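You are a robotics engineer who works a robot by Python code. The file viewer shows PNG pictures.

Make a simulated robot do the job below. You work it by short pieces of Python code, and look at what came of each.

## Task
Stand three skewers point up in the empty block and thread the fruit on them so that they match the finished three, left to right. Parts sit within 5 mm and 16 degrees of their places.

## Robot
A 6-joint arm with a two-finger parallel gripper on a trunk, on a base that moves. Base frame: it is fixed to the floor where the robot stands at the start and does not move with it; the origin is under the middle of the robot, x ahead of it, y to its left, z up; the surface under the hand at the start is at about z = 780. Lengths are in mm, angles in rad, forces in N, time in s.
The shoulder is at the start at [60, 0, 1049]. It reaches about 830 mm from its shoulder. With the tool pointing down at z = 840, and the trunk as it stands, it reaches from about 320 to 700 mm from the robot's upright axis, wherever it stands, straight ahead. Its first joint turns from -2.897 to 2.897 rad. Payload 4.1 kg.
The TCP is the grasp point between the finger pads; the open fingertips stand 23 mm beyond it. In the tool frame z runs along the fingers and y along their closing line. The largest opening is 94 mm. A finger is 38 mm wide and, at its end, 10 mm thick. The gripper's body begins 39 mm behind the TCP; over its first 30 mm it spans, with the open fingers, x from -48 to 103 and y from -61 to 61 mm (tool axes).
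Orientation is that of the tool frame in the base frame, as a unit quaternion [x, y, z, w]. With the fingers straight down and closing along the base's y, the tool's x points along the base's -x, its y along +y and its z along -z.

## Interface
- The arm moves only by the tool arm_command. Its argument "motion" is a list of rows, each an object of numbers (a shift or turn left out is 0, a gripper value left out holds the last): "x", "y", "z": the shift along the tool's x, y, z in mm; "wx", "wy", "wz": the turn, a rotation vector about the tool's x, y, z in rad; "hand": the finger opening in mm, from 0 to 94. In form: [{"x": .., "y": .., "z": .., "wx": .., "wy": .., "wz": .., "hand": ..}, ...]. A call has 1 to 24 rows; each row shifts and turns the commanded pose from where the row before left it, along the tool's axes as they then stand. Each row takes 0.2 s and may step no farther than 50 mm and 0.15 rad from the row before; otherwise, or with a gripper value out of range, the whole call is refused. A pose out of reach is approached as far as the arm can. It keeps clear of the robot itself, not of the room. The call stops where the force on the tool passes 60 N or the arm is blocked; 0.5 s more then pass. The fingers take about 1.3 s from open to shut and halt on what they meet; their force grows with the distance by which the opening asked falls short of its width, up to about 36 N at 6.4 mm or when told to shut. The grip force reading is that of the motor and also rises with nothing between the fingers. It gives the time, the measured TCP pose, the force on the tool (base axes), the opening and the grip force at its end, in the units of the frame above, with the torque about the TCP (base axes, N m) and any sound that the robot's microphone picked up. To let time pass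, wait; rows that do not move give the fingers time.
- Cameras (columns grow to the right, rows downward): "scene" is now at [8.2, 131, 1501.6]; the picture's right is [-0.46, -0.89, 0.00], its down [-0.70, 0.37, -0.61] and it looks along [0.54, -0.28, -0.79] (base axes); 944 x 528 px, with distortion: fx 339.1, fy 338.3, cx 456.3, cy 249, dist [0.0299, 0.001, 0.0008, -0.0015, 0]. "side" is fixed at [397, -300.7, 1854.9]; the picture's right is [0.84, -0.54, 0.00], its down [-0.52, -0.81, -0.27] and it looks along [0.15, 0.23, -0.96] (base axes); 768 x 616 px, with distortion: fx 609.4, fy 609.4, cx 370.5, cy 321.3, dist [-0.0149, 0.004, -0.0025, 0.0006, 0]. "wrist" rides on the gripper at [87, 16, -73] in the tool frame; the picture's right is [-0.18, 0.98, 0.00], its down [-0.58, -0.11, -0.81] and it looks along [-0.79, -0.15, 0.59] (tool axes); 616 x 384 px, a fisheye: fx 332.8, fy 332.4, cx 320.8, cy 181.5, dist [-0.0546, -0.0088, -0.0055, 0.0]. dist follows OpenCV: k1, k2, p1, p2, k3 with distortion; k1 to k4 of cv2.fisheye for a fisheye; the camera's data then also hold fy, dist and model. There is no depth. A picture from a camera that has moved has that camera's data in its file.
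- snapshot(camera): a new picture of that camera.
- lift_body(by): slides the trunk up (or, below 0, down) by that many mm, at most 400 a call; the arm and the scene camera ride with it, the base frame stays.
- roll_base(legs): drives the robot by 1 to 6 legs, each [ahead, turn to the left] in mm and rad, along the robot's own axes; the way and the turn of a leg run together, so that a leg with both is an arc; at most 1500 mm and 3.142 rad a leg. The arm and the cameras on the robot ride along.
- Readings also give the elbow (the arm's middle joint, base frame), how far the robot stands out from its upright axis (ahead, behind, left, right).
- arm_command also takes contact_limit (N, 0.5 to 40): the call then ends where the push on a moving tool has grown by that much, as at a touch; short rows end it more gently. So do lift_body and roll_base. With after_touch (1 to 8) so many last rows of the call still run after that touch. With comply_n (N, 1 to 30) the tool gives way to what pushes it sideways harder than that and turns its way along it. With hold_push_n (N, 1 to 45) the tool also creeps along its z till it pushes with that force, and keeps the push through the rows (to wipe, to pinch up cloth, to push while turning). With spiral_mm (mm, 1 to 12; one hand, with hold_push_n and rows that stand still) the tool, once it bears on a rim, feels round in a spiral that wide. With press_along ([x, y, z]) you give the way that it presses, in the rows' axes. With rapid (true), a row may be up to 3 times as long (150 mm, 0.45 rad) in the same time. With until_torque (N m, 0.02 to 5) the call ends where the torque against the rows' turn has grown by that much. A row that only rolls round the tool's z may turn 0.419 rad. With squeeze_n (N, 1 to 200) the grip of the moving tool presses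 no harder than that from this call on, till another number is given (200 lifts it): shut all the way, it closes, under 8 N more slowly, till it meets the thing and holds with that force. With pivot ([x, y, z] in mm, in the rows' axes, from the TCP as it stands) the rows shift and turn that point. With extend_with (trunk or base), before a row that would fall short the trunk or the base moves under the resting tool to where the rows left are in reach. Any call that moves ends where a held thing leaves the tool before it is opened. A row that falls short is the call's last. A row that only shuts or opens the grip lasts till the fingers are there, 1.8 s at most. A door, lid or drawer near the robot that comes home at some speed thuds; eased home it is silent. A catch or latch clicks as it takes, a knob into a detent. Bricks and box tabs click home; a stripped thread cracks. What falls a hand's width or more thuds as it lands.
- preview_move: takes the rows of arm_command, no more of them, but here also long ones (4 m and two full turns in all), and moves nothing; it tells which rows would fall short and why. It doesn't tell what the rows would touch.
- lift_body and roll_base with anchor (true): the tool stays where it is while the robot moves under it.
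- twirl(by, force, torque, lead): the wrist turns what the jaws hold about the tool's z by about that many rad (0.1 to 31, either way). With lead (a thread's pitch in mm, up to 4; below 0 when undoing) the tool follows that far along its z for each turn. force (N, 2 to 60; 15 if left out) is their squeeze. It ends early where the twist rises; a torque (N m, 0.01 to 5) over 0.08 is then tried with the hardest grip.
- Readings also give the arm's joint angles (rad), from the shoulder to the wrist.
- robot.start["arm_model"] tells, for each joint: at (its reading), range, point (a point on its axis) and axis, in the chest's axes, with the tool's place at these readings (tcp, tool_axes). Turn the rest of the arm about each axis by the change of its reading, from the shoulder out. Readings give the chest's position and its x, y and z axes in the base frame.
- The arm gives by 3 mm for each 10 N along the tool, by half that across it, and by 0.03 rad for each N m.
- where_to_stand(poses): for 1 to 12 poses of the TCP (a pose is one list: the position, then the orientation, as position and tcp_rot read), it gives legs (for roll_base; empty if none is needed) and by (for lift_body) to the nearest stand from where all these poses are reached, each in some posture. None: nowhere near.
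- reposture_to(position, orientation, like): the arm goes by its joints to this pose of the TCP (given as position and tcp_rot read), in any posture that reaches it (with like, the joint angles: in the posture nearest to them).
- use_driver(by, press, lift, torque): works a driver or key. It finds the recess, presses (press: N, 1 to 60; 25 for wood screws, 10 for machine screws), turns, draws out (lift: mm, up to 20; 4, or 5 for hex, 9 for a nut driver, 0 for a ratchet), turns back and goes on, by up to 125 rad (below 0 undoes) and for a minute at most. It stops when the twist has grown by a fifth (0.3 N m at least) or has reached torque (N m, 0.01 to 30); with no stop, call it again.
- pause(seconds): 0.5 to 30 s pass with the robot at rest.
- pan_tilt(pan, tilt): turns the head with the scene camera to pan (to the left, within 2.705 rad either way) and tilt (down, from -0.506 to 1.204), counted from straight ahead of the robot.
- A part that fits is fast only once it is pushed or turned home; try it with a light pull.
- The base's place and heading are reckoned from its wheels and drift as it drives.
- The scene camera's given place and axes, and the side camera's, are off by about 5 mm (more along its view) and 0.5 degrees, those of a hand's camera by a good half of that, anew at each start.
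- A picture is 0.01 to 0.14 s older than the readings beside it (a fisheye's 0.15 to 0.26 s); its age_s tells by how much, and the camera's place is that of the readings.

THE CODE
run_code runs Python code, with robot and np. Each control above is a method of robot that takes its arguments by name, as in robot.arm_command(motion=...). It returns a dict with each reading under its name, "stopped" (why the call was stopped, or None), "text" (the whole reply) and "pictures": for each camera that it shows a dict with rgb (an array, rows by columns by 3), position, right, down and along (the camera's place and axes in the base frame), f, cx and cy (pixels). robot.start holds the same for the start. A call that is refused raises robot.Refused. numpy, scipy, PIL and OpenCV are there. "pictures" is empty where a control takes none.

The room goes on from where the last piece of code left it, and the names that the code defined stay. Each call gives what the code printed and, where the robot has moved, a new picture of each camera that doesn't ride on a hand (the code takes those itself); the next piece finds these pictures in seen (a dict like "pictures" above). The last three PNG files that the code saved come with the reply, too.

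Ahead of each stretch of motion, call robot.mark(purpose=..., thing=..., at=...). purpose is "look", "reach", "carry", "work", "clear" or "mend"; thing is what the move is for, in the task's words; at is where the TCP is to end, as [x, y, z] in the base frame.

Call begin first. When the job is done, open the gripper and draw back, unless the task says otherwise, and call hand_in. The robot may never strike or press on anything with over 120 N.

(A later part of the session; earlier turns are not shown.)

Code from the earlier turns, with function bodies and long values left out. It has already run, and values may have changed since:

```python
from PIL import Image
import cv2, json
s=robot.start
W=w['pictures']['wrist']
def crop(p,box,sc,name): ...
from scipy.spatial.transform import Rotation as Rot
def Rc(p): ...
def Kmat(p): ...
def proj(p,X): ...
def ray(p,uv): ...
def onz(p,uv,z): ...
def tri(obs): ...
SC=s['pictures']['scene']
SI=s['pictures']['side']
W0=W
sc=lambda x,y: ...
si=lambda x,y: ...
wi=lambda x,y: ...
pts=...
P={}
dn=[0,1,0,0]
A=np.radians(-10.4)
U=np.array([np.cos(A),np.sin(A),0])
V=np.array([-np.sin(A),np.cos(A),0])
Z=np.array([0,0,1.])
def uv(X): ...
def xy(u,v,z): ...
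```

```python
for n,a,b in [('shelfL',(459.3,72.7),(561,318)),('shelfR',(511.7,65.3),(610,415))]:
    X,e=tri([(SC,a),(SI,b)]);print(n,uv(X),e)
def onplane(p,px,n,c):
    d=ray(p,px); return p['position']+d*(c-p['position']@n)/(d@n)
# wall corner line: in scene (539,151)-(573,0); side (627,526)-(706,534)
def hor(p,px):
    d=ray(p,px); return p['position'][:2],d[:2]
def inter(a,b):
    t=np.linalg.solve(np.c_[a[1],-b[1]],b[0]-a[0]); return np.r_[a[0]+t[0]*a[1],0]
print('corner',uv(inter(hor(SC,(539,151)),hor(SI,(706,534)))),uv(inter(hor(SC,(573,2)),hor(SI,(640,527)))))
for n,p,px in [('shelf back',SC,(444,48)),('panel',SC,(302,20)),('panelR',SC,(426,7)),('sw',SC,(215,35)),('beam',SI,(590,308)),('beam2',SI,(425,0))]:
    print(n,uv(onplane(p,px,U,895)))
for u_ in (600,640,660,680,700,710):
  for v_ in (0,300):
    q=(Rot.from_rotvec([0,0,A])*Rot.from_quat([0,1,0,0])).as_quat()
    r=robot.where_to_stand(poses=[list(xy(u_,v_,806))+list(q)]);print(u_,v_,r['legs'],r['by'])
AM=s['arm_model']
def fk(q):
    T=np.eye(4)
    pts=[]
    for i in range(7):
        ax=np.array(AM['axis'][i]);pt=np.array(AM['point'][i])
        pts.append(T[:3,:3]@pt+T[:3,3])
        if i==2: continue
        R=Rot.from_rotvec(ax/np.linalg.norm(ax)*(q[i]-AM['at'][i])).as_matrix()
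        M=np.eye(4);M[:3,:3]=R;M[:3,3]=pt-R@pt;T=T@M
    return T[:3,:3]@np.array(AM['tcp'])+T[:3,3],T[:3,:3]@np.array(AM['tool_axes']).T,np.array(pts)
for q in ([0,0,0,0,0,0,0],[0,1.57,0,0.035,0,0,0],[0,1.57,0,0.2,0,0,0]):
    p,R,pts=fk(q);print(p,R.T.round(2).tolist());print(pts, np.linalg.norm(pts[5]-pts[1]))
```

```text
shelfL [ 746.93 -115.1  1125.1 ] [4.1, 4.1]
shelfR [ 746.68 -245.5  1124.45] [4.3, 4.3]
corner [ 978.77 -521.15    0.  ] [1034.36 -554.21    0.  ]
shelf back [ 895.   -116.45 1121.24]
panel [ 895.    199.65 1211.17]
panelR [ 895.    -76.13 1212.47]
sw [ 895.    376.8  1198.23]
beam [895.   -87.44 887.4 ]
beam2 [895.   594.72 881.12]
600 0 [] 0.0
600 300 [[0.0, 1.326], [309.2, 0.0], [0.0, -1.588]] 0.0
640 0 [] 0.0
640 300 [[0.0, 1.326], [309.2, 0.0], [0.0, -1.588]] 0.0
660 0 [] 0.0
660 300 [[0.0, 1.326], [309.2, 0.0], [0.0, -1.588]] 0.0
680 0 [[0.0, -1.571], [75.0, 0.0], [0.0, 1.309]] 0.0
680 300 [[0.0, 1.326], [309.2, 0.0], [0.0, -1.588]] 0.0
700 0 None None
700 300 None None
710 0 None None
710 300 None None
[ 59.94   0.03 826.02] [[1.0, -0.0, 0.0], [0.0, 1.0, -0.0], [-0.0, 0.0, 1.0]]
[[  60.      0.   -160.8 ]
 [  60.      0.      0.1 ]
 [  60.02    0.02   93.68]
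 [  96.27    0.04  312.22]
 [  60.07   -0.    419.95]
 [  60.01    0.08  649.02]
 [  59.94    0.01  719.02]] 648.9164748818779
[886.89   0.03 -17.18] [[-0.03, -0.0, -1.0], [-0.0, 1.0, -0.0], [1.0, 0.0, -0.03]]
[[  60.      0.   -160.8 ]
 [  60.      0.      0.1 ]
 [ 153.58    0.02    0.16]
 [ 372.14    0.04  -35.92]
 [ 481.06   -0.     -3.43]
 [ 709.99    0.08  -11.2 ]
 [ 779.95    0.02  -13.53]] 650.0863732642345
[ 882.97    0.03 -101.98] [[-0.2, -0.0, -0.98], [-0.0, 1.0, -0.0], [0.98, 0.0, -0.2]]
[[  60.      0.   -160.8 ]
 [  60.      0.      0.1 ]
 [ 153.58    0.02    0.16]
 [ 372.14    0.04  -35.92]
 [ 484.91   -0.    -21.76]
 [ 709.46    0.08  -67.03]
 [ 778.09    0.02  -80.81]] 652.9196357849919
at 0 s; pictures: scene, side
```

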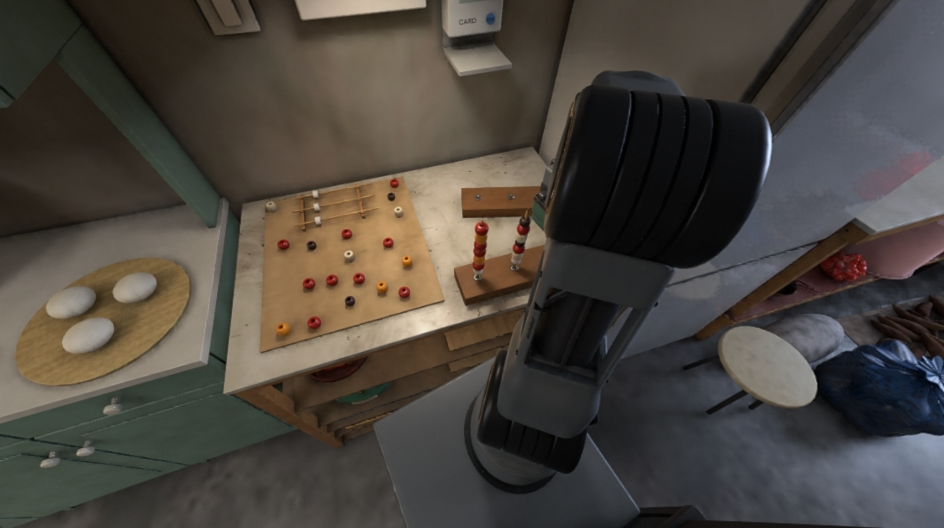

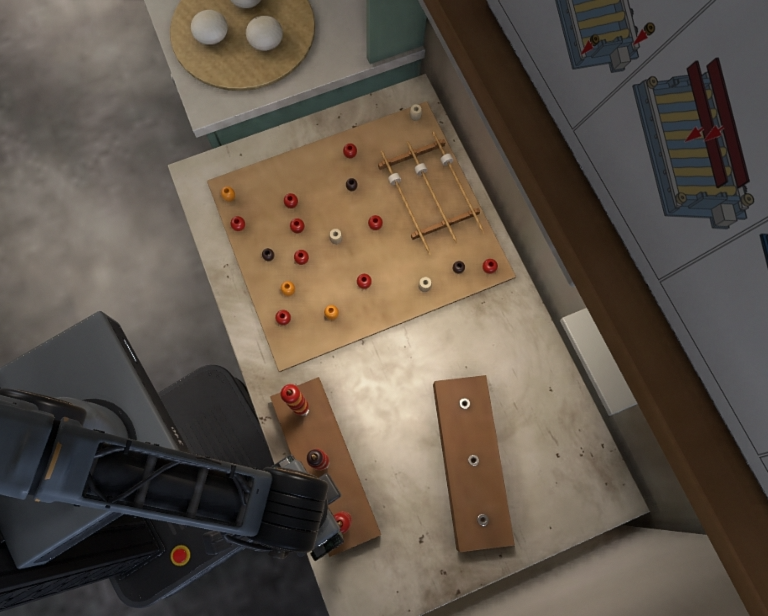

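```python
import time
from scipy.interpolate import CubicSpline, PchipInterpolator
from scipy.spatial.transform import Slerp
AX=[np.array(a)/max(np.linalg.norm(a),1e-9) for a in AM['axis']]; PT=[np.array(p) for p in AM['point']]
RNG=np.array(AM['range'])
def rv(a,t):
    K=np.array([[0,-a[2],a[1]],[a[2],0,-a[0]],[-a[1],a[0],0]]); return np.eye(3)+np.sin(t)*K+(1-np.cos(t))*K@K
TA=Rot.from_matrix(np.array(AM['tool_axes']).T).as_matrix()
def fk(q):
    R=np.eye(3);t=np.zeros(3);pts=[];axs=[]
    for i in range(7):
        pts.append(R@PT[i]+t);axs.append(R@AX[i])
        if i==2: continue
        Ri=rv(AX[i],q[i]-AM['at'][i]); t=t+R@(PT[i]-Ri@PT[i]); R=R@Ri
    return R@np.array(AM['tcp'])+t,R@TA,np.array(pts),np.array(axs)
ST={'r':s}
def chest(): 
    r=ST['r']; h=r['robot x, y, heading'][2]
    return np.array(r['chest position']),rv(Z,h)
def ik(p,R,q0,ch=None):
    c,C=ch or chest(); p=C.T@(np.array(p)-c);R=C.T@R;q=np.array(q0,float);idx=[0,1,3,4,5,6]
    for it in range(60):
        pp,RR,pts,axs=fk(q); e=np.r_[p-pp,200*Rot.from_matrix(R@RR.T).as_rotvec()]
        if np.linalg.norm(e)<0.02: break
        J=np.array([np.r_[np.cross(axs[i],pp-pts[i]),200*axs[i]] for i in idx]).T
        dq=np.linalg.solve(J.T@J+4*np.eye(6),J.T@e); dq*=min(1,0.3/np.abs(dq).max()); q[idx]+=dq
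        q[3]=max(q[3],0.26)
    return q,np.linalg.norm(e),pts@C.T+c
def cur():
    r=ST['r']; return np.array(r['position'],float),Rot.from_quat(r['tcp_rot']).as_matrix()
def ori(zd,xd):
    z=np.array(zd,float);z/=np.linalg.norm(z);x=np.array(xd,float);x=x-z*(x@z);x/=np.linalg.norm(x);return np.c_[x,np.cross(z,x),z]
def path(wps,start=None,step=40,astep=0.125,n=None,ease=True):
    """wps: list of (p,R); smooth path through them, returns list of poses (one a row)"""
    p0,R0=start or cur(); ps=np.array([p0]+[w[0] for w in wps],float); Rs=Rot.from_matrix([R0]+[w[1] for w in wps])
    d=np.maximum(np.linalg.norm(np.diff(ps,axis=0),axis=1)/step,(Rs[:-1].inv()*Rs[1:]).magnitude()/astep)+1e-6
    t=np.r_[0,np.cumsum(d)]; f=PchipInterpolator(t,ps) if len(t)>2 else (lambda x:ps[0]+np.outer(x/t[-1],ps[1]-ps[0])); g=Slerp(t,Rs)
    tt=np.linspace(0,t[-1],600);pp=f(tt);RR=g(tt)
    c=np.r_[0,np.cumsum(np.maximum(np.linalg.norm(np.diff(pp,axis=0),axis=1)/step,(RR[:-1].inv()*RR[1:]).magnitude()/astep)+1e-9)]
    L=c[-1]
    if n is None:
        n=max(1,int(np.ceil(L)))
        if ease: n=max(2,int(np.ceil(L+ (2 if L>2.5 else 1))))
    w=np.ones(n)
    if ease and n>=5: w[0]=w[-1]=0.35;w[1]=w[-2]=0.75
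    elif ease and n>=3: w[0]=w[-1]=0.55
    cs=np.cumsum(w)/w.sum()*L; ts=np.clip(np.interp(cs,c,tt),0,t[-1])
    return list(zip(f(ts),g(ts).as_matrix()))
def rows(poses,start=None,hand=None):
    p,R=start or cur();out=[]
    for i,(q,S) in enumerate(poses):
        d=R.T@(q-p);w=Rot.from_matrix(R.T@S).as_rotvec()
        r=dict(zip(['x','y','z','wx','wy','wz'],[round(float(a),3) for a in d]+[round(float(a),5) for a in w]))
        if hand and i in hand: r['hand']=float(hand[i])
        out.append(r);p,R=q,S
    return out
FIN=[np.array([374,-123.]),np.array([358.5,-215.6]),np.array([342.5,-309.])]
def segd(a,b,c,d):
    t=np.linspace(0,1,25)[:,None];X=a+t*(b-a);Y=c+t*(d-c);return np.sqrt(((X[:,None]-Y[None])**2).sum(2)).min()
def check(poses,q0=None,ch=None,verbose=True,posts=None):
    q=np.array(q0 if q0 is not None else ST['r']['joint angles']);out=[]
    posts=posts if posts is not None else FIN
    for p,R in poses:
        q2,e,pts=ik(p,R,q,ch);dq=np.abs(q2-q).max();q=q2
        lim=np.min([min(q[i]-RNG[i,0],RNG[i,1]-q[i]) for i in (0,1,3,4,5,6)])
        dl=999;dh=999
        for f in posts:
            a,b=np.r_[f[:2],800],np.r_[f[:2],1022]
            dl=min(dl,segd(pts[1],pts[3],a,b),segd(pts[4],pts[5],a,b),segd(pts[3],pts[4],a,b),segd(pts[5],p-70*R[:,2],a,b))
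            X=(a+np.linspace(0,1,40)[:,None]*(b-a)-p)@R
            for lo,hi in (((-48,-61,-110),(103,61,-39)),((-19,-45,-39),(19,45,23))):
                dh=min(dh,np.linalg.norm(np.maximum(0,np.maximum(np.array(lo)-X,X-np.array(hi))),axis=1).min())
        out.append((e,lim,dq,dl,dh))
        if verbose: print(uv(p).round(),q.round(2),'e%.1f lim%.2f dq%.2f link%.0f hand%.0f'%(e,lim,dq,dl,dh))
    o=np.array(out);print('n',len(o),'max e %.1f min lim %.2f max dq %.2f link %.0f hand %.0f'%(o[:,0].max(),o[:,1].min(),o[:,2].max(),o[:,3].min(),o[:,4].min()),'q end',q.round(2))
    return q
phi=np.radians(17)
Rg=ori(np.sin(phi)*U-np.cos(phi)*Z,-V)
G=xy(712,250,793)-16*Rg[:,2]
p0,R0=cur()
pa=path([(p0+[0,0,35],R0),(p0+[90,110,50],rv(Z,0.3)@R0),(G-110*Rg[:,2],Rg),(G,Rg)])
q=check(pa)
for az in (-90,-75,-60,-45):
    a=np.radians(az);zd=np.cos(a)*U+np.sin(a)*V
    Rp=ori(zd,Z);H=np.array([529,-432.5,787+120])-16*zd
    Rm=Slerp([0,1],Rot.from_matrix([Rg,Rp]))(0.6).as_matrix()
    pb=path([(G-50*Rg[:,2],Rg),(xy(630,20,990),Rm),(H+[0,0,70],Rp),(H,Rp)],start=(G,Rg))
    print(az);check(pb,q,verbose=(az==-75))
```

```text
[ 363. -202. 1053.] [ 0.79  0.07  0.    2.    0.    1.08 -0.79] e0.0 lim0.57 dq0.04 link113 hand8
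[ 364. -201. 1077.] [ 0.79  0.04  0.    1.95  0.    1.15 -0.81] e0.0 lim0.61 dq0.07 link135 hand32
[ 380. -171. 1085.] [ 0.7   0.03  0.    1.95  0.    1.17 -0.81] e0.0 lim0.62 dq0.09 link135 hand40
[ 398. -137. 1088.] [ 0.6   0.03  0.    1.94  0.    1.18 -0.78] e0.0 lim0.63 dq0.10 link136 hand43
[ 416. -105. 1089.] [ 0.5   0.04  0.    1.92  0.    1.18 -0.74] e0.0 lim0.65 dq0.10 link146 hand46
[ 435.  -72. 1090.] [ 0.4   0.07  0.    1.88 -0.    1.19 -0.71] e0.0 lim0.68 dq0.10 link146 hand46
[ 455.  -40. 1087.] [ 0.31  0.1   0.    1.85 -0.01  1.16 -0.71] e0.0 lim0.72 dq0.09 link150 hand60
[ 475.   -9. 1082.] [ 0.22  0.15  0.    1.81 -0.02  1.13 -0.7 ] e0.0 lim0.75 dq0.09 link160 hand84
[ 494.   23. 1075.] [ 0.14  0.2   0.    1.77 -0.04  1.11 -0.69] e0.0 lim0.80 dq0.08 link176 hand91
[ 514.   54. 1066.] [ 0.07  0.26  0.    1.71 -0.05  1.08 -0.7 ] e0.0 lim0.85 dq0.07 link196 hand97
[ 533.   84. 1055.] [ 0.01  0.34  0.    1.65 -0.07  1.05 -0.7 ] e0.0 lim0.92 dq0.07 link220 hand112
[ 552.  114. 1042.] [-0.05  0.41  0.    1.57 -0.08  1.03 -0.72] e0.0 lim0.98 dq0.08 link246 hand134
[ 572.  143. 1028.] [-0.1   0.5   0.    1.49 -0.1   1.01 -0.74] e0.0 lim1.00 dq0.09 link273 hand158
[ 592.  170. 1011.] [-0.14  0.59  0.    1.4  -0.11  1.   -0.77] e0.0 lim1.01 dq0.09 link292 hand185
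[612. 196. 993.] [-0.17  0.69  0.    1.29 -0.13  0.98 -0.82] e0.0 lim1.03 dq0.10 link281 hand212
[632. 219. 971.] [-0.2   0.8   0.    1.17 -0.14  0.97 -0.88] e0.0 lim1.04 dq0.12 link267 hand236
[653. 238. 946.] [-0.22  0.91  0.    1.05 -0.14  0.95 -0.97] e0.0 lim1.02 dq0.12 link252 hand258
[672. 249. 918.] [-0.22  1.02  0.    0.94 -0.15  0.92 -1.08] e0.0 lim0.90 dq0.11 link236 hand277
[688. 252. 885.] [-0.21  1.14  0.    0.81 -0.14  0.92 -1.1 ] e0.0 lim0.78 dq0.13 link218 hand290
[698. 252. 849.] [-0.21  1.26  0.    0.69 -0.14  0.92 -1.11] e0.0 lim0.65 dq0.12 link202 hand297
[704. 251. 821.] [-0.2   1.36  0.    0.58 -0.14  0.93 -1.12] e0.0 lim0.54 dq0.11 link191 hand301
[707. 250. 808.] [-0.2   1.42  0.    0.51 -0.13  0.94 -1.13] e0.0 lim0.47 dq0.07 link187 hand303
n 22 max e 0.0 min lim 0.47 max dq 0.13 link 113 hand 8 q end [-0.2   1.42  0.    0.51 -0.13  0.94 -1.13]
-90
n 22 max e 0.0 min lim 0.56 max dq 0.14 link 83 hand 144 q end [ 0.45  1.2   0.    1.2  -1.77  1.39 -0.73]
-75
[704. 251. 821.] [-0.2   1.36  0.    0.59 -0.14  0.92 -1.12] e0.0 lim0.56 dq0.08 link192 hand301
[695. 250. 849.] [-0.21  1.24  0.    0.73 -0.14  0.9  -1.11] e0.0 lim0.69 dq0.14 link204 hand294
[684. 244. 877.] [-0.23  1.16  0.    0.81 -0.25  0.95 -1.05] e0.0 lim0.78 dq0.11 link220 hand288
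[674. 227. 902.] [-0.24  1.08  0.    0.88 -0.37  1.02 -1.01] e0.0 lim0.85 dq0.12 link231 hand278
[665. 201. 925.] [-0.24  1.01  0.    0.97 -0.48  1.07 -0.98] e0.0 lim0.93 dq0.11 link241 hand262
[657. 169. 946.] [-0.22  0.94  0.    1.06 -0.59  1.11 -0.97] e0.0 lim0.89 dq0.11 link248 hand241
[650. 135. 963.] [-0.2   0.88  0.    1.14 -0.7   1.14 -0.96] e0.0 lim0.86 dq0.11 link254 hand221
[644.  99. 976.] [-0.17  0.83  0.    1.22 -0.81  1.17 -0.95] e0.0 lim0.84 dq0.11 link258 hand206
[637.  63. 986.] [-0.13  0.79  0.    1.31 -0.93  1.18 -0.93] e0.0 lim0.82 dq0.12 link261 hand194
[631.  26. 990.] [-0.1   0.77  0.    1.38 -1.06  1.2  -0.9 ] e0.0 lim0.81 dq0.13 link247 hand183
[625. -11. 990.] [-0.05  0.75  0.    1.46 -1.16  1.19 -0.86] e0.0 lim0.81 dq0.11 link228 hand170
[620. -49. 990.] [ 0.01  0.74  0.    1.52 -1.26  1.17 -0.83] e0.0 lim0.83 dq0.09 link207 hand157
[615. -88. 989.] [ 0.07  0.73  0.    1.56 -1.35  1.15 -0.8 ] e0.0 lim0.85 dq0.09 link185 hand144
[ 611. -126.  989.] [ 0.14  0.73  0.    1.6  -1.45  1.14 -0.78] e0.0 lim0.87 dq0.10 link164 hand133
[ 607. -165.  988.] [ 0.21  0.74  0.    1.62 -1.55  1.12 -0.75] e0.0 lim0.88 dq0.10 link146 hand130
[ 604. -203.  987.] [ 0.28  0.75  0.    1.62 -1.65  1.11 -0.72] e0.0 lim0.89 dq0.10 link131 hand127
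[ 600. -242.  985.] [ 0.35  0.78  0.    1.61 -1.75  1.11 -0.69] e0.0 lim0.89 dq0.11 link122 hand121
[ 597. -280.  983.] [ 0.43  0.83  0.    1.58 -1.87  1.13 -0.66] e0.0 lim0.88 dq0.12 link118 hand123
[ 594. -312.  979.] [ 0.48  0.89  0.    1.54 -2.    1.19 -0.62] e0.0 lim0.82 dq0.13 link103 hand116
[ 594. -314.  950.] [ 0.49  0.98  0.    1.51 -2.04  1.24 -0.58] e0.0 lim0.77 dq0.08 link89 hand116
[ 594. -314.  921.] [ 0.49  1.05  0.    1.48 -2.05  1.25 -0.54] e0.0 lim0.75 dq0.07 link80 hand116
[ 594. -314.  907.] [ 0.49  1.08  0.    1.46 -2.05  1.26 -0.52] e0.0 lim0.75 dq0.03 link77 hand116
n 22 max e 0.0 min lim 0.56 max dq 0.14 link 77 hand 116 q end [ 0.49  1.08  0.    1.46 -2.05  1.26 -0.52]
-60
n 22 max e 0.0 min lim 0.46 max dq 0.15 link 48 hand 90 q end [ 0.56  1.01  0.    1.64 -2.4   1.19 -0.33]
-45
n 22 max e 0.0 min lim 0.07 max dq 0.19 link 29 hand 77 q end [ 0.65  0.96  0.    1.74 -2.8   1.16 -0.14]
at 0 s; pictures: none, as the robot has not moved
```

```python
LOG=[];PIC={}
def show(r):
    print('t',r['t'],'stop',r['stopped'],'pos',r['position'],'uv',uv(np.array(r['position'])).round(1),'F',r['force'],'M',r['moment'],'w',r['grip_width'],'gf',r['grasp_force'],'q',r['joint angles'])
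    for k in r:
        if k not in ('t','stopped','position','force','moment','grip_width','grasp_force','joint angles','text','pictures','tcp_rot','elbow','trunk travel left (down, up)','robot x, y, heading','stands out','chest position','chest axes','head pan, tilt'): print('  ',k,r[k])
def go(poses,hand=None,extra=(),start=None,**kw):
    rs=rows(poses,start=start,hand=hand)+list(extra)
    r=robot.arm_command(motion=rs,**kw);ST['r']=r;LOG.append({k:v for k,v in r.items() if k!='pictures'});show(r)
    if poses:
        p,R=cur();print('   err',(p-poses[-1][0]).round(2),np.degrees(Rot.from_matrix(R@poses[-1][1].T).as_rotvec()).round(2),'pics',list(r['pictures']))
    return r
def snap(name,cam='wrist'):
    p=robot.snapshot(camera=cam)['pictures'][cam];p=dict(p);p['tcp'],p['R']=cur();p['w']=ST['r']['grip_width'];PIC[name]=p;return p
W0=dict(W0);W0['tcp'],W0['R']=cur();PIC['w0']=W0
p0,R0=cur()
Hov=G-100*Rg[:,2]
pa=path([(p0+[0,0,45],R0),(p0+[90,110,58],rv(Z,0.3)@R0),(Hov,Rg)])
check(pa,verbose=False)
print(robot.preview_move(motion=rows(pa))['text'])
robot.mark(purpose='reach',thing='near skewer',at=[float(a) for a in G])
r=go(pa,hand={8:50})
print(r['text'])
w=snap('s1a');crop(w,(0,0,616,384),2,'w.png')
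```

```text
n 19 max e 0.0 min lim 0.57 max dq 0.13 link 113 hand 9 q end [-0.22  1.06  0.    0.9  -0.14  0.91 -1.1 ]
every row is in reach
t 4.3 stop None pos [709.9, 121.3, 900.1] uv [676.3 247.5 900.1] F [0.8, 0.9, 0.0] M [0.0, -0.02, -0.02] w 50.1 gf 0.0 q [-0.216, 1.061, 0.0, 0.916, -0.147, 0.895, -1.098]
   joints allow a turn about the tool's z of [4.014, -1.92]
   err [-2.17 -2.19 -3.83] [-0.15  0.11 -0.04] pics []
t: 4.3
position: [709.9, 121.3, 900.1]
tcp_rot: [-0.633, 0.76, -0.114, 0.093]
force: [0.8, 0.9, 0.0]
moment: [0.0, -0.02, -0.02]
grip_width: 50.1
grasp_force: 0.0
joint angles: [-0.216, 1.061, 0.0, 0.916, -0.147, 0.895, -1.098]
elbow: [342.7, 63.0, 1169.8]
joints allow a turn about the tool's z of: [4.014, -1.92]
trunk travel left (down, up): [-479.0, 111.0]
robot x, y, heading: [-5.2, -0.3, 0.001]
stands out: [753.0, 255.0, 268.0, 268.0]
chest position: [0.2, 0.0, 1049.2]
chest axes: [[1.0, 0.0, 0.0001], [0.0, 1.0, 0.0], [-0.0001, 0.0, 1.0]]
head pan, tilt: [-0.478, 0.916]
at 4 s; pictures: scene, side, w.png
```

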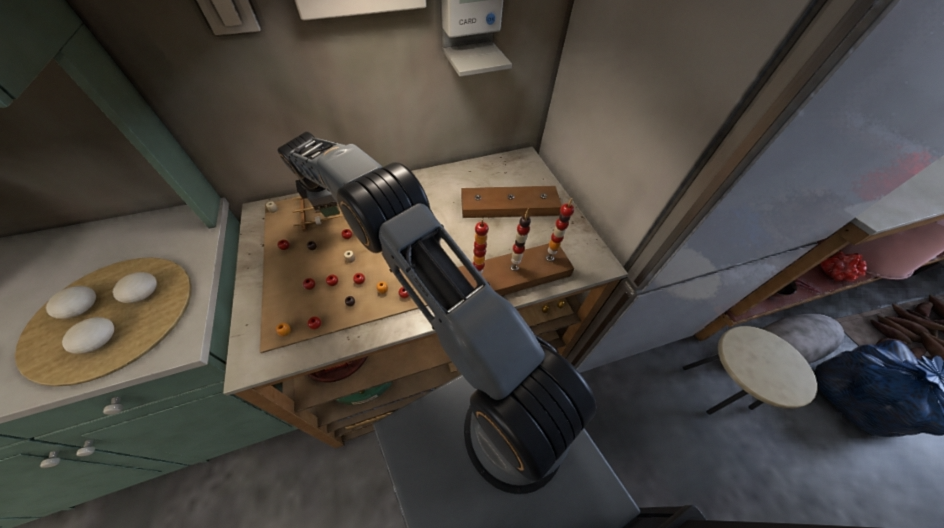

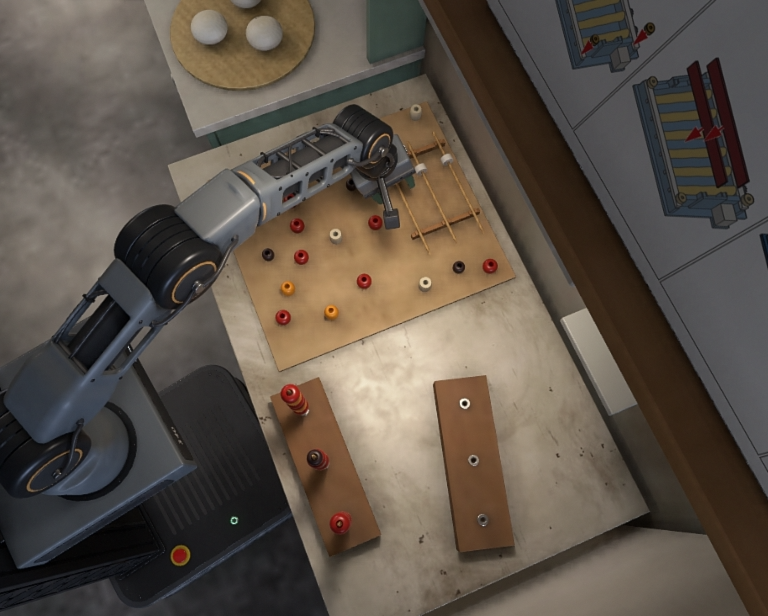

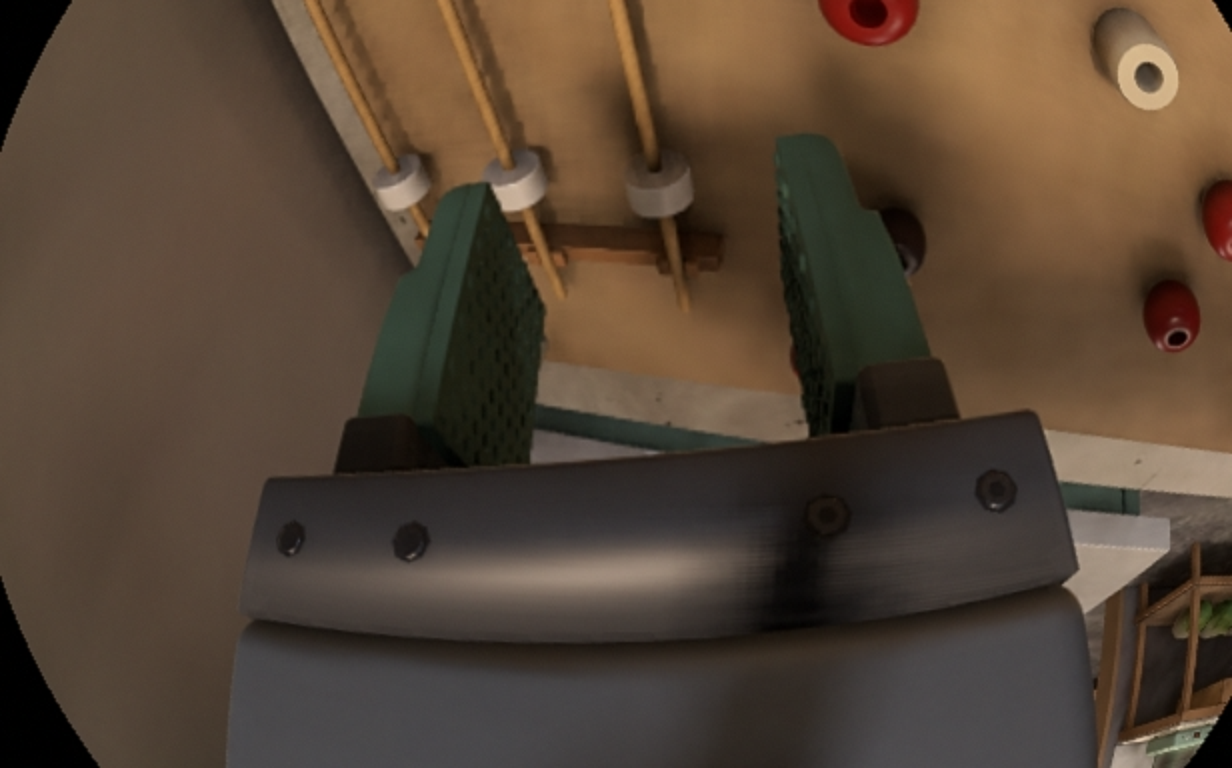

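```python
for k,p in PIC.items():
    print(k,p['R'].T@(p['position']-p['tcp']),(Rc(p)@p['R']).round(4).tolist(),p['age_s'])
np.set_printoptions(precision=3)
rs=rows(pa,start=(p0,R0))
for mode in (0,0.5,1):
    p,R=p0.copy(),R0.copy()
    for a in rs:
        w_=np.array([a['wx'],a['wy'],a['wz']]);d=np.array([a['x'],a['y'],a['z']])
        p=p+R@Rot.from_rotvec(w_*mode).as_matrix()@d;R=R@Rot.from_rotvec(w_).as_matrix()
    print(mode,p-cur()[0])
for r_ in (s,ST['r']):
    p,R,_,_=fk(r_['joint angles']);print(p+r_['chest position']-np.array(r_['position']))
r2=robot.snapshot(camera='wrist');print(r2['text'],r2['taken'],r2['pictures']['wrist']['position'],w['position'])
crop(seen['side'],(300,85,500,285),6,'si.png')
crop(seen['scene'],(250,110,420,260),6,'sc.png')
```

```text
w0 [ 88.   14.7 -71.3] [[-0.1835, 0.983, 0.0003], [-0.5818, -0.1084, -0.8061], [-0.7924, -0.1481, 0.5918]] 0.252
s1a [ 87.02  15.68 -73.38] [[-0.1833, 0.9831, -0.0], [-0.5796, -0.1081, -0.8077], [-0.794, -0.148, 0.5896]] 0.227
0 [2.175 2.185 3.829]
0.5 [-12.713  16.745   4.208]
1 [-28.218  30.649   4.384]
[-0.262 -2.108 -0.74 ]
[0.896 0.775 0.857]
taken  [658.4  42.5 966. ] [658.4  42.5 966. ]
at 4 s; pictures: si.png, sc.png
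```

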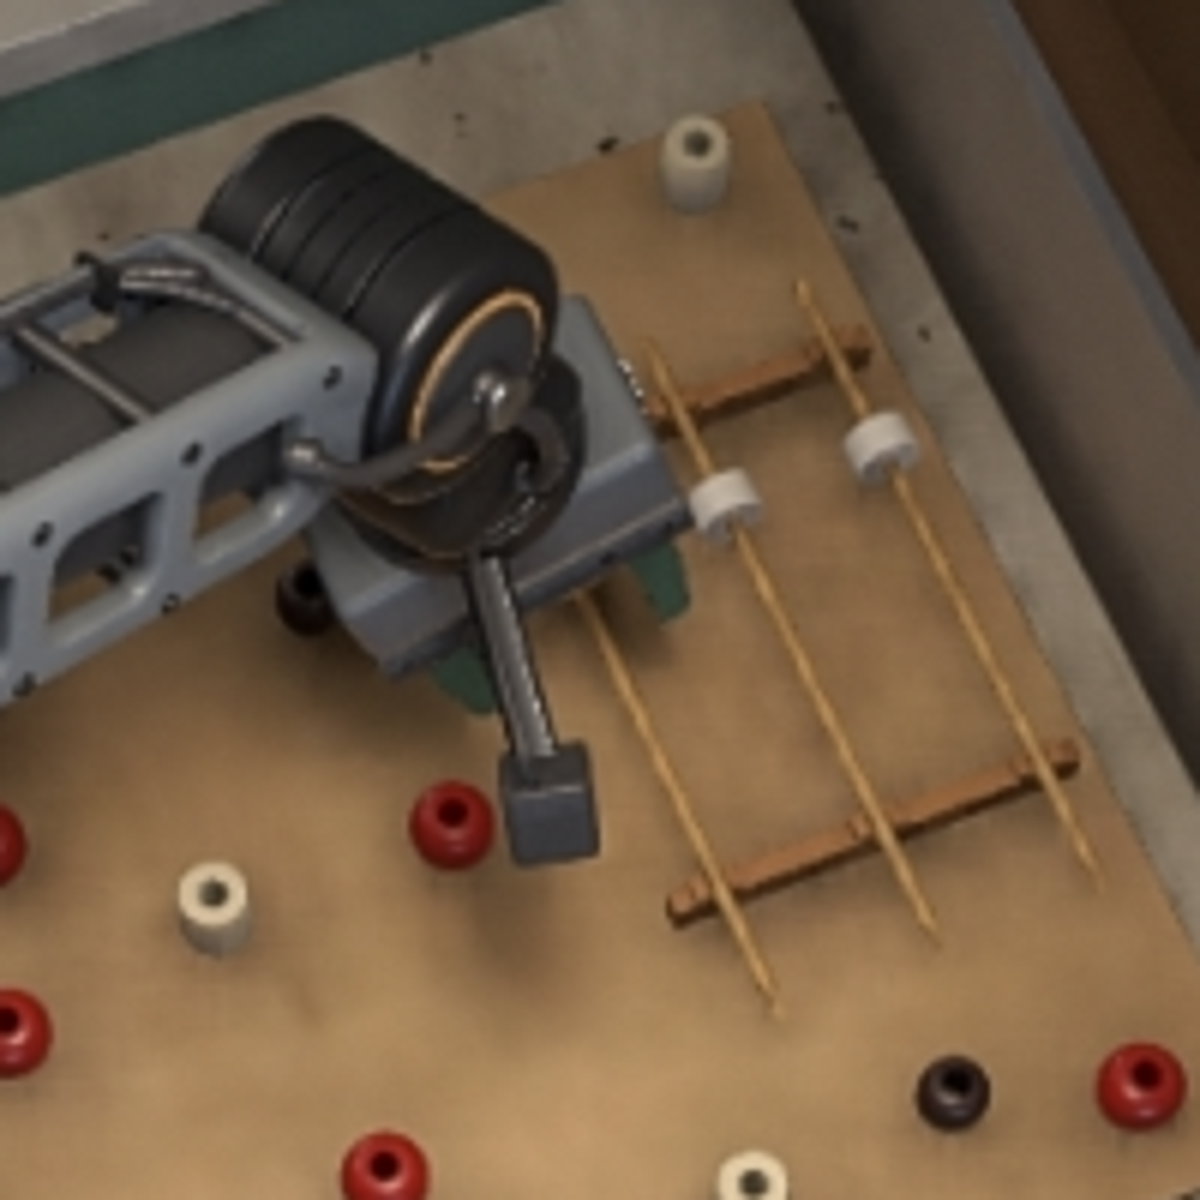

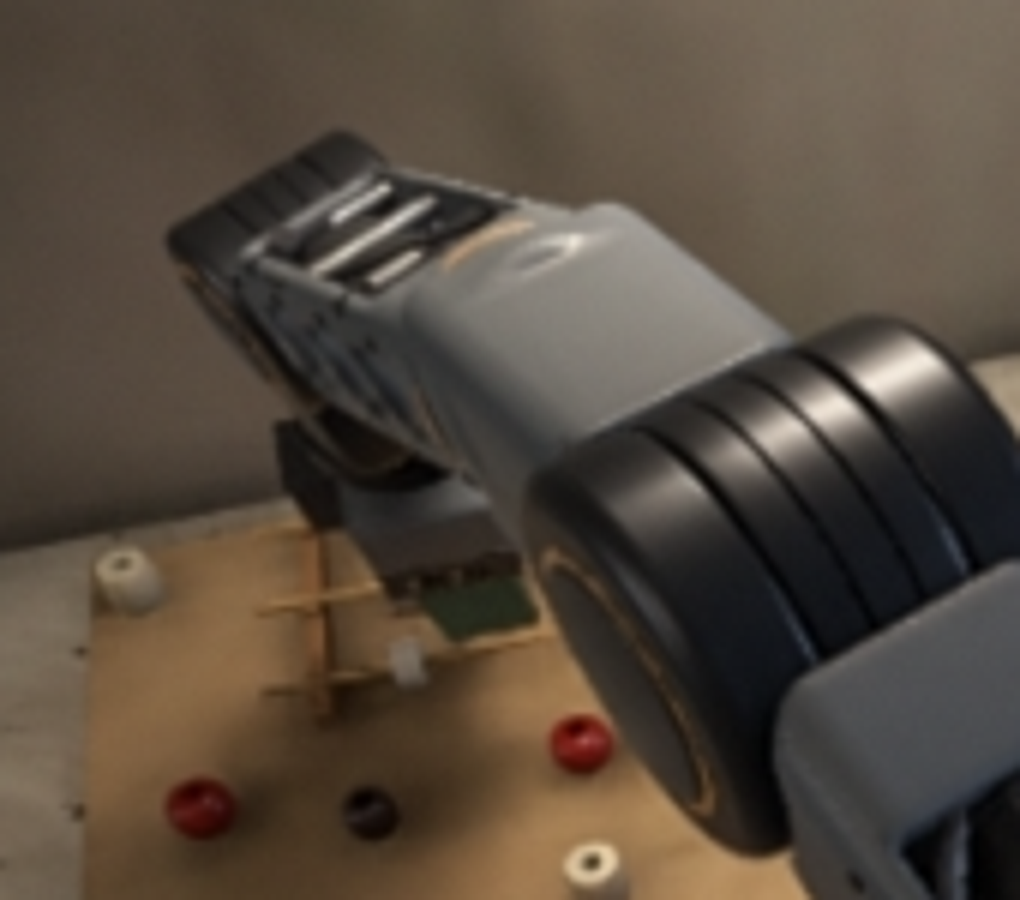

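```python
from PIL import ImageDraw
MC=Rc(W0)@Rot.from_quat([0,1,0,0]).as_matrix()   # nominal camera axes in tool frame (rows)
OC=np.array([87.2,16.0,-73.2])
def campose(p):
    R=Rc(p).T@MC; return p['position']-R@OC,R
for k,p in PIC.items():
    p['tcp_read']=p.get('tcp_read',p['tcp']);p['tcp'],p['R']=campose(p);print(k,p['tcp'],p['tcp_read'])
def toolcam(cal=np.zeros(6)):
    M=Rot.from_rotvec(cal[3:]).as_matrix()@MC
    return dict(position=OC+cal[:3],right=M[0],down=M[1],along=M[2],f=332.8,fy=332.4,cx=320.8,cy=181.5,dist=W0['dist'],model='fisheye')
def zoom(p,box,sc_,name=None,marks=(),lines=(),gain=1.0,grid=10,gamma=1.0):
    a=(255*(np.clip(p['rgb']/255.*gain,0,1))**gamma).astype(np.uint8)
    im=Image.fromarray(a).crop(box);im=im.resize((im.width*sc_,im.height*sc_),Image.BICUBIC);d=ImageDraw.Draw(im)
    T=lambda u:((u[0]-box[0]+.5)*sc_-.5,(u[1]-box[1]+.5)*sc_-.5)
    if grid:
        for x in range(-(-box[0]//grid)*grid,box[2],grid):
            X=T((x,0))[0];d.line([X,0,X,8],fill=(255,255,0));d.text((X+2,8),str(x),fill=(255,255,0))
        for y in range(-(-box[1]//grid)*grid,box[3],grid):
            Y=T((0,y))[1];d.line([0,Y,8,Y],fill=(255,255,0));d.text((10,Y-4),str(y),fill=(255,255,0))
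    for m in marks:
        x,y=T(m);d.line([x-5,y,x+5,y],fill=(0,255,255));d.line([x,y-5,x,y+5],fill=(0,255,255))
    for L in lines: d.line([T(u) for u in L],fill=(0,255,0))
    if name: im.save(name)
    return im
def fingerlines(w,cam):
    Ls=[]
    for sg in (1,-1):
        y=sg*w/2
        for a,b in [((19,y,-39),(19,y,23)),((19,y,23),(-19,y,23)),((-19,y,23),(-19,y,-39)),((19,y,23),(19,y+sg*10,23))]:
            Ls.append(proj(cam,np.linspace(a,b,12)))
    return Ls
tc=toolcam()
zoom(PIC['s1a'],(160,50,500,250),4,'a.png',lines=fingerlines(50.1,tc),gamma=0.6,grid=20)
zoom(PIC['w0'],(100,50,570,250),3,'b.png',lines=fingerlines(93.8,tc),gamma=0.6,grid=20)
```

```text
w0 [ 320.2 -265.3 1037.9] [ 321.  -264.  1039.8]
s1a [710.139 121.645 900.6  ] [709.9 121.3 900.1]
at 4 s; pictures: a.png, b.png
```

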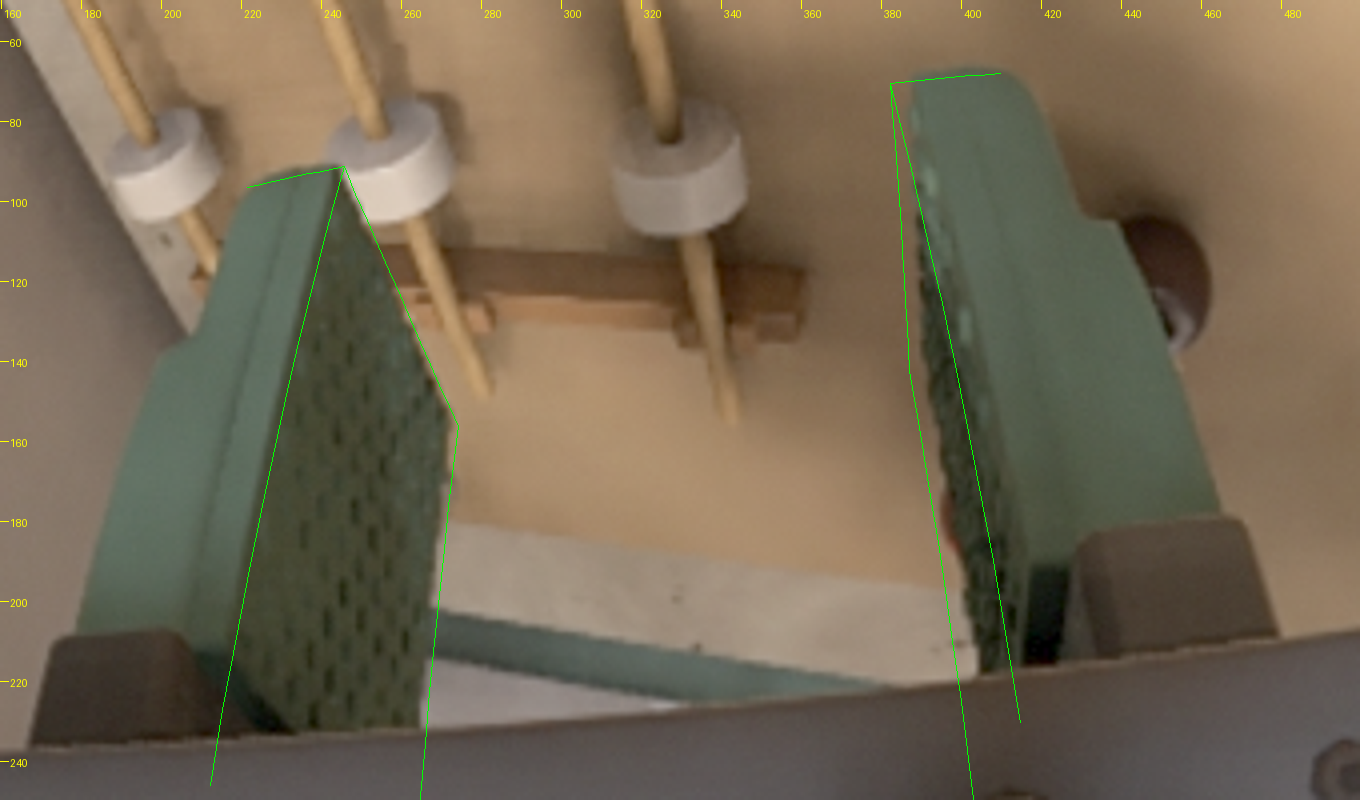

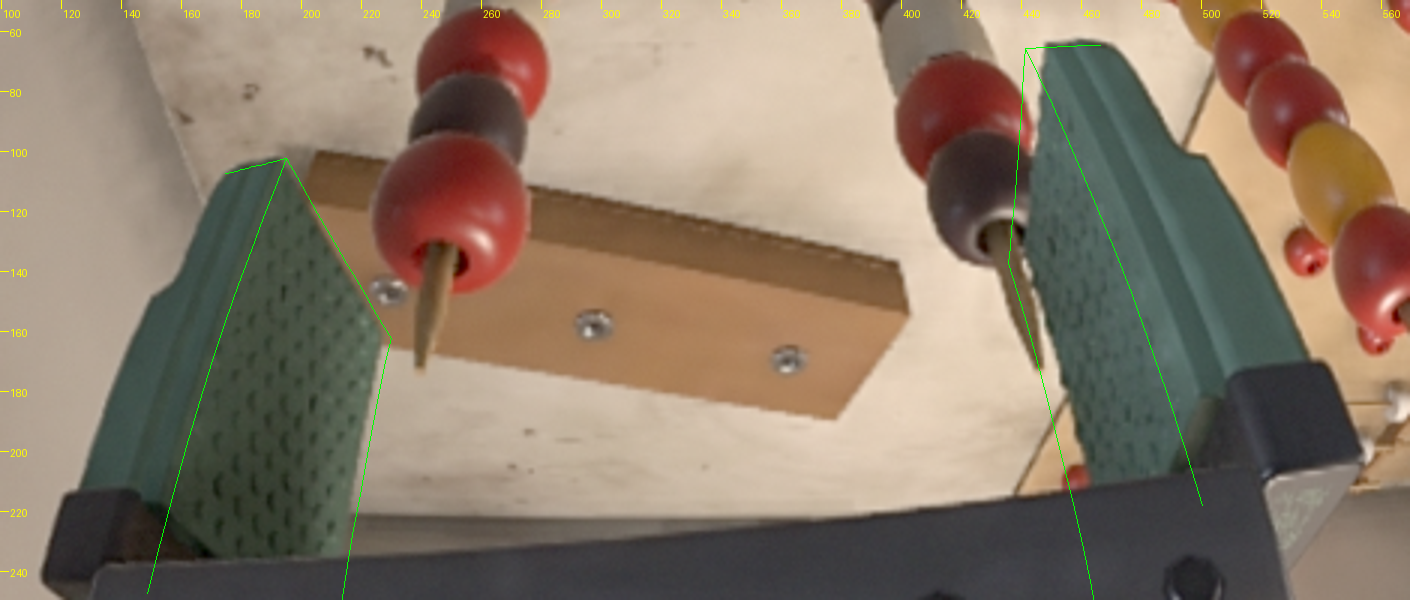

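```python
SC1=dict(seen['scene']);SI1=dict(seen['side'])
def avg(cam,n=6):
    ps=[robot.snapshot(camera=cam)['pictures'][cam] for _ in range(n)]
    p=dict(ps[0]);p['rgb']=np.mean([q['rgb'].astype(float) for q in ps],0).round().astype(np.uint8);return p
SC1=avg('scene');SI1=avg('side')
print(SC1['position'],SC1['along'])
def tiles(p,cs,half=12,sc_=10,cols=5,name='t.png',marks=None,gamma=0.8,labels=None,lines=None):
    ims=[]
    for i,c in enumerate(cs):
        x,y=int(round(c[0])),int(round(c[1]))
        im=zoom(p[i] if isinstance(p,list) else p,(x-half,y-half,x+half+1,y+half+1),sc_,marks=(marks[i] if marks else [c]),grid=5 if half<15 else 10,gamma=gamma,lines=lines[i] if lines else ())
        if labels: ImageDraw.Draw(im).text((im.width//2,im.height-14),labels[i],fill=(255,255,255))
        ims.append(im)
    w_=ims[0].width;out=Image.new('RGB',(cols*(w_+2),-(-len(ims)//cols)*(w_+2)))
    for i,im in enumerate(ims): out.paste(im,((i%cols)*(w_+2),(i//cols)*(w_+2)))
    out.save(name)
FR=[k for k in pts if k[0] in 'ORDW' and len(k)==2]
tiles(SI,[si(*pts[k][1]) for k in FR]+[si(*pts[k][1]) for k in ('col1','col2','col3','h1','h2')]+[si(761,1143)],cols=6,sc_=9,labels=FR+['c1','c2','c3','h1','h2','h3'],name='a.png')
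tiles(SC,[sc(*pts[k][0]) for k in FR]+[sc(*pts[k][0]) for k in ('col1','col2','col3','h1','h2')],cols=6,sc_=9,labels=FR+['c1','c2','c3','h1','h2'],name='b.png')
zoom(SC1,(450,175,600,310),9,'c.png',gamma=0.7)
```

```text
[   8.1  131.  1501.7] [ 0.541 -0.281 -0.793]
Traceback (most recent call last):
  File "code10", line 18, in <module>
    FR=[k for k in pts if k[0] in 'ORDW' and len(k)==2]
                          ^^^^^^^^^^^^^^
TypeError: 'in <string>' requires string as left operand, not numpy.float64
at 4 s; pictures: none, as the robot has not moved
```

```python
PX={'O1':((173,717),(98,296)),'R1':((297,690),(125,373)),'D1':((439,604),(203,454)),'R2':((275,535),(262,313)),'R3':((367,521),(279,379)),'R4':((476,513),(289,460)),
'O2':((568,549),(254,542)),'R5':((657,568),(242,617)),'O3':((667,444),(367,604)),'W1':((436,423),(379,406)),'R6':((592,370),(453,523)),'R7':((427,335),(482,370)),
'D2':((286,381),(420,272)),'R8':((173,378),(416,183)),'W2':((125,226),(587,83)),'W3':((633,247),(611,531)),'D3':((605,186),(699,486)),'R9':((618,132),(781,483)),
'col1':((311,283),(532,257)),'col2':((306,229),(600,231)),'col3':((301,177),(668,207)),'h1':((951,188),(714,841)),'h2':((1084,187),(737,989))}
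FR=[k for k in PX if k[0] in 'ORDW' and len(k)==2]
tiles(SI,[si(*PX[k][1]) for k in PX]+[si(761,1143)],cols=6,sc_=9,labels=list(PX)+['h3'],name='a.png')
tiles(SC,[sc(*PX[k][0]) for k in PX],cols=6,sc_=9,labels=list(PX),name='b.png')
zoom(SC1,(450,175,600,310),9,'c.png',gamma=0.7)
```

```text
at 4 s; pictures: a.png, b.png, c.png
```

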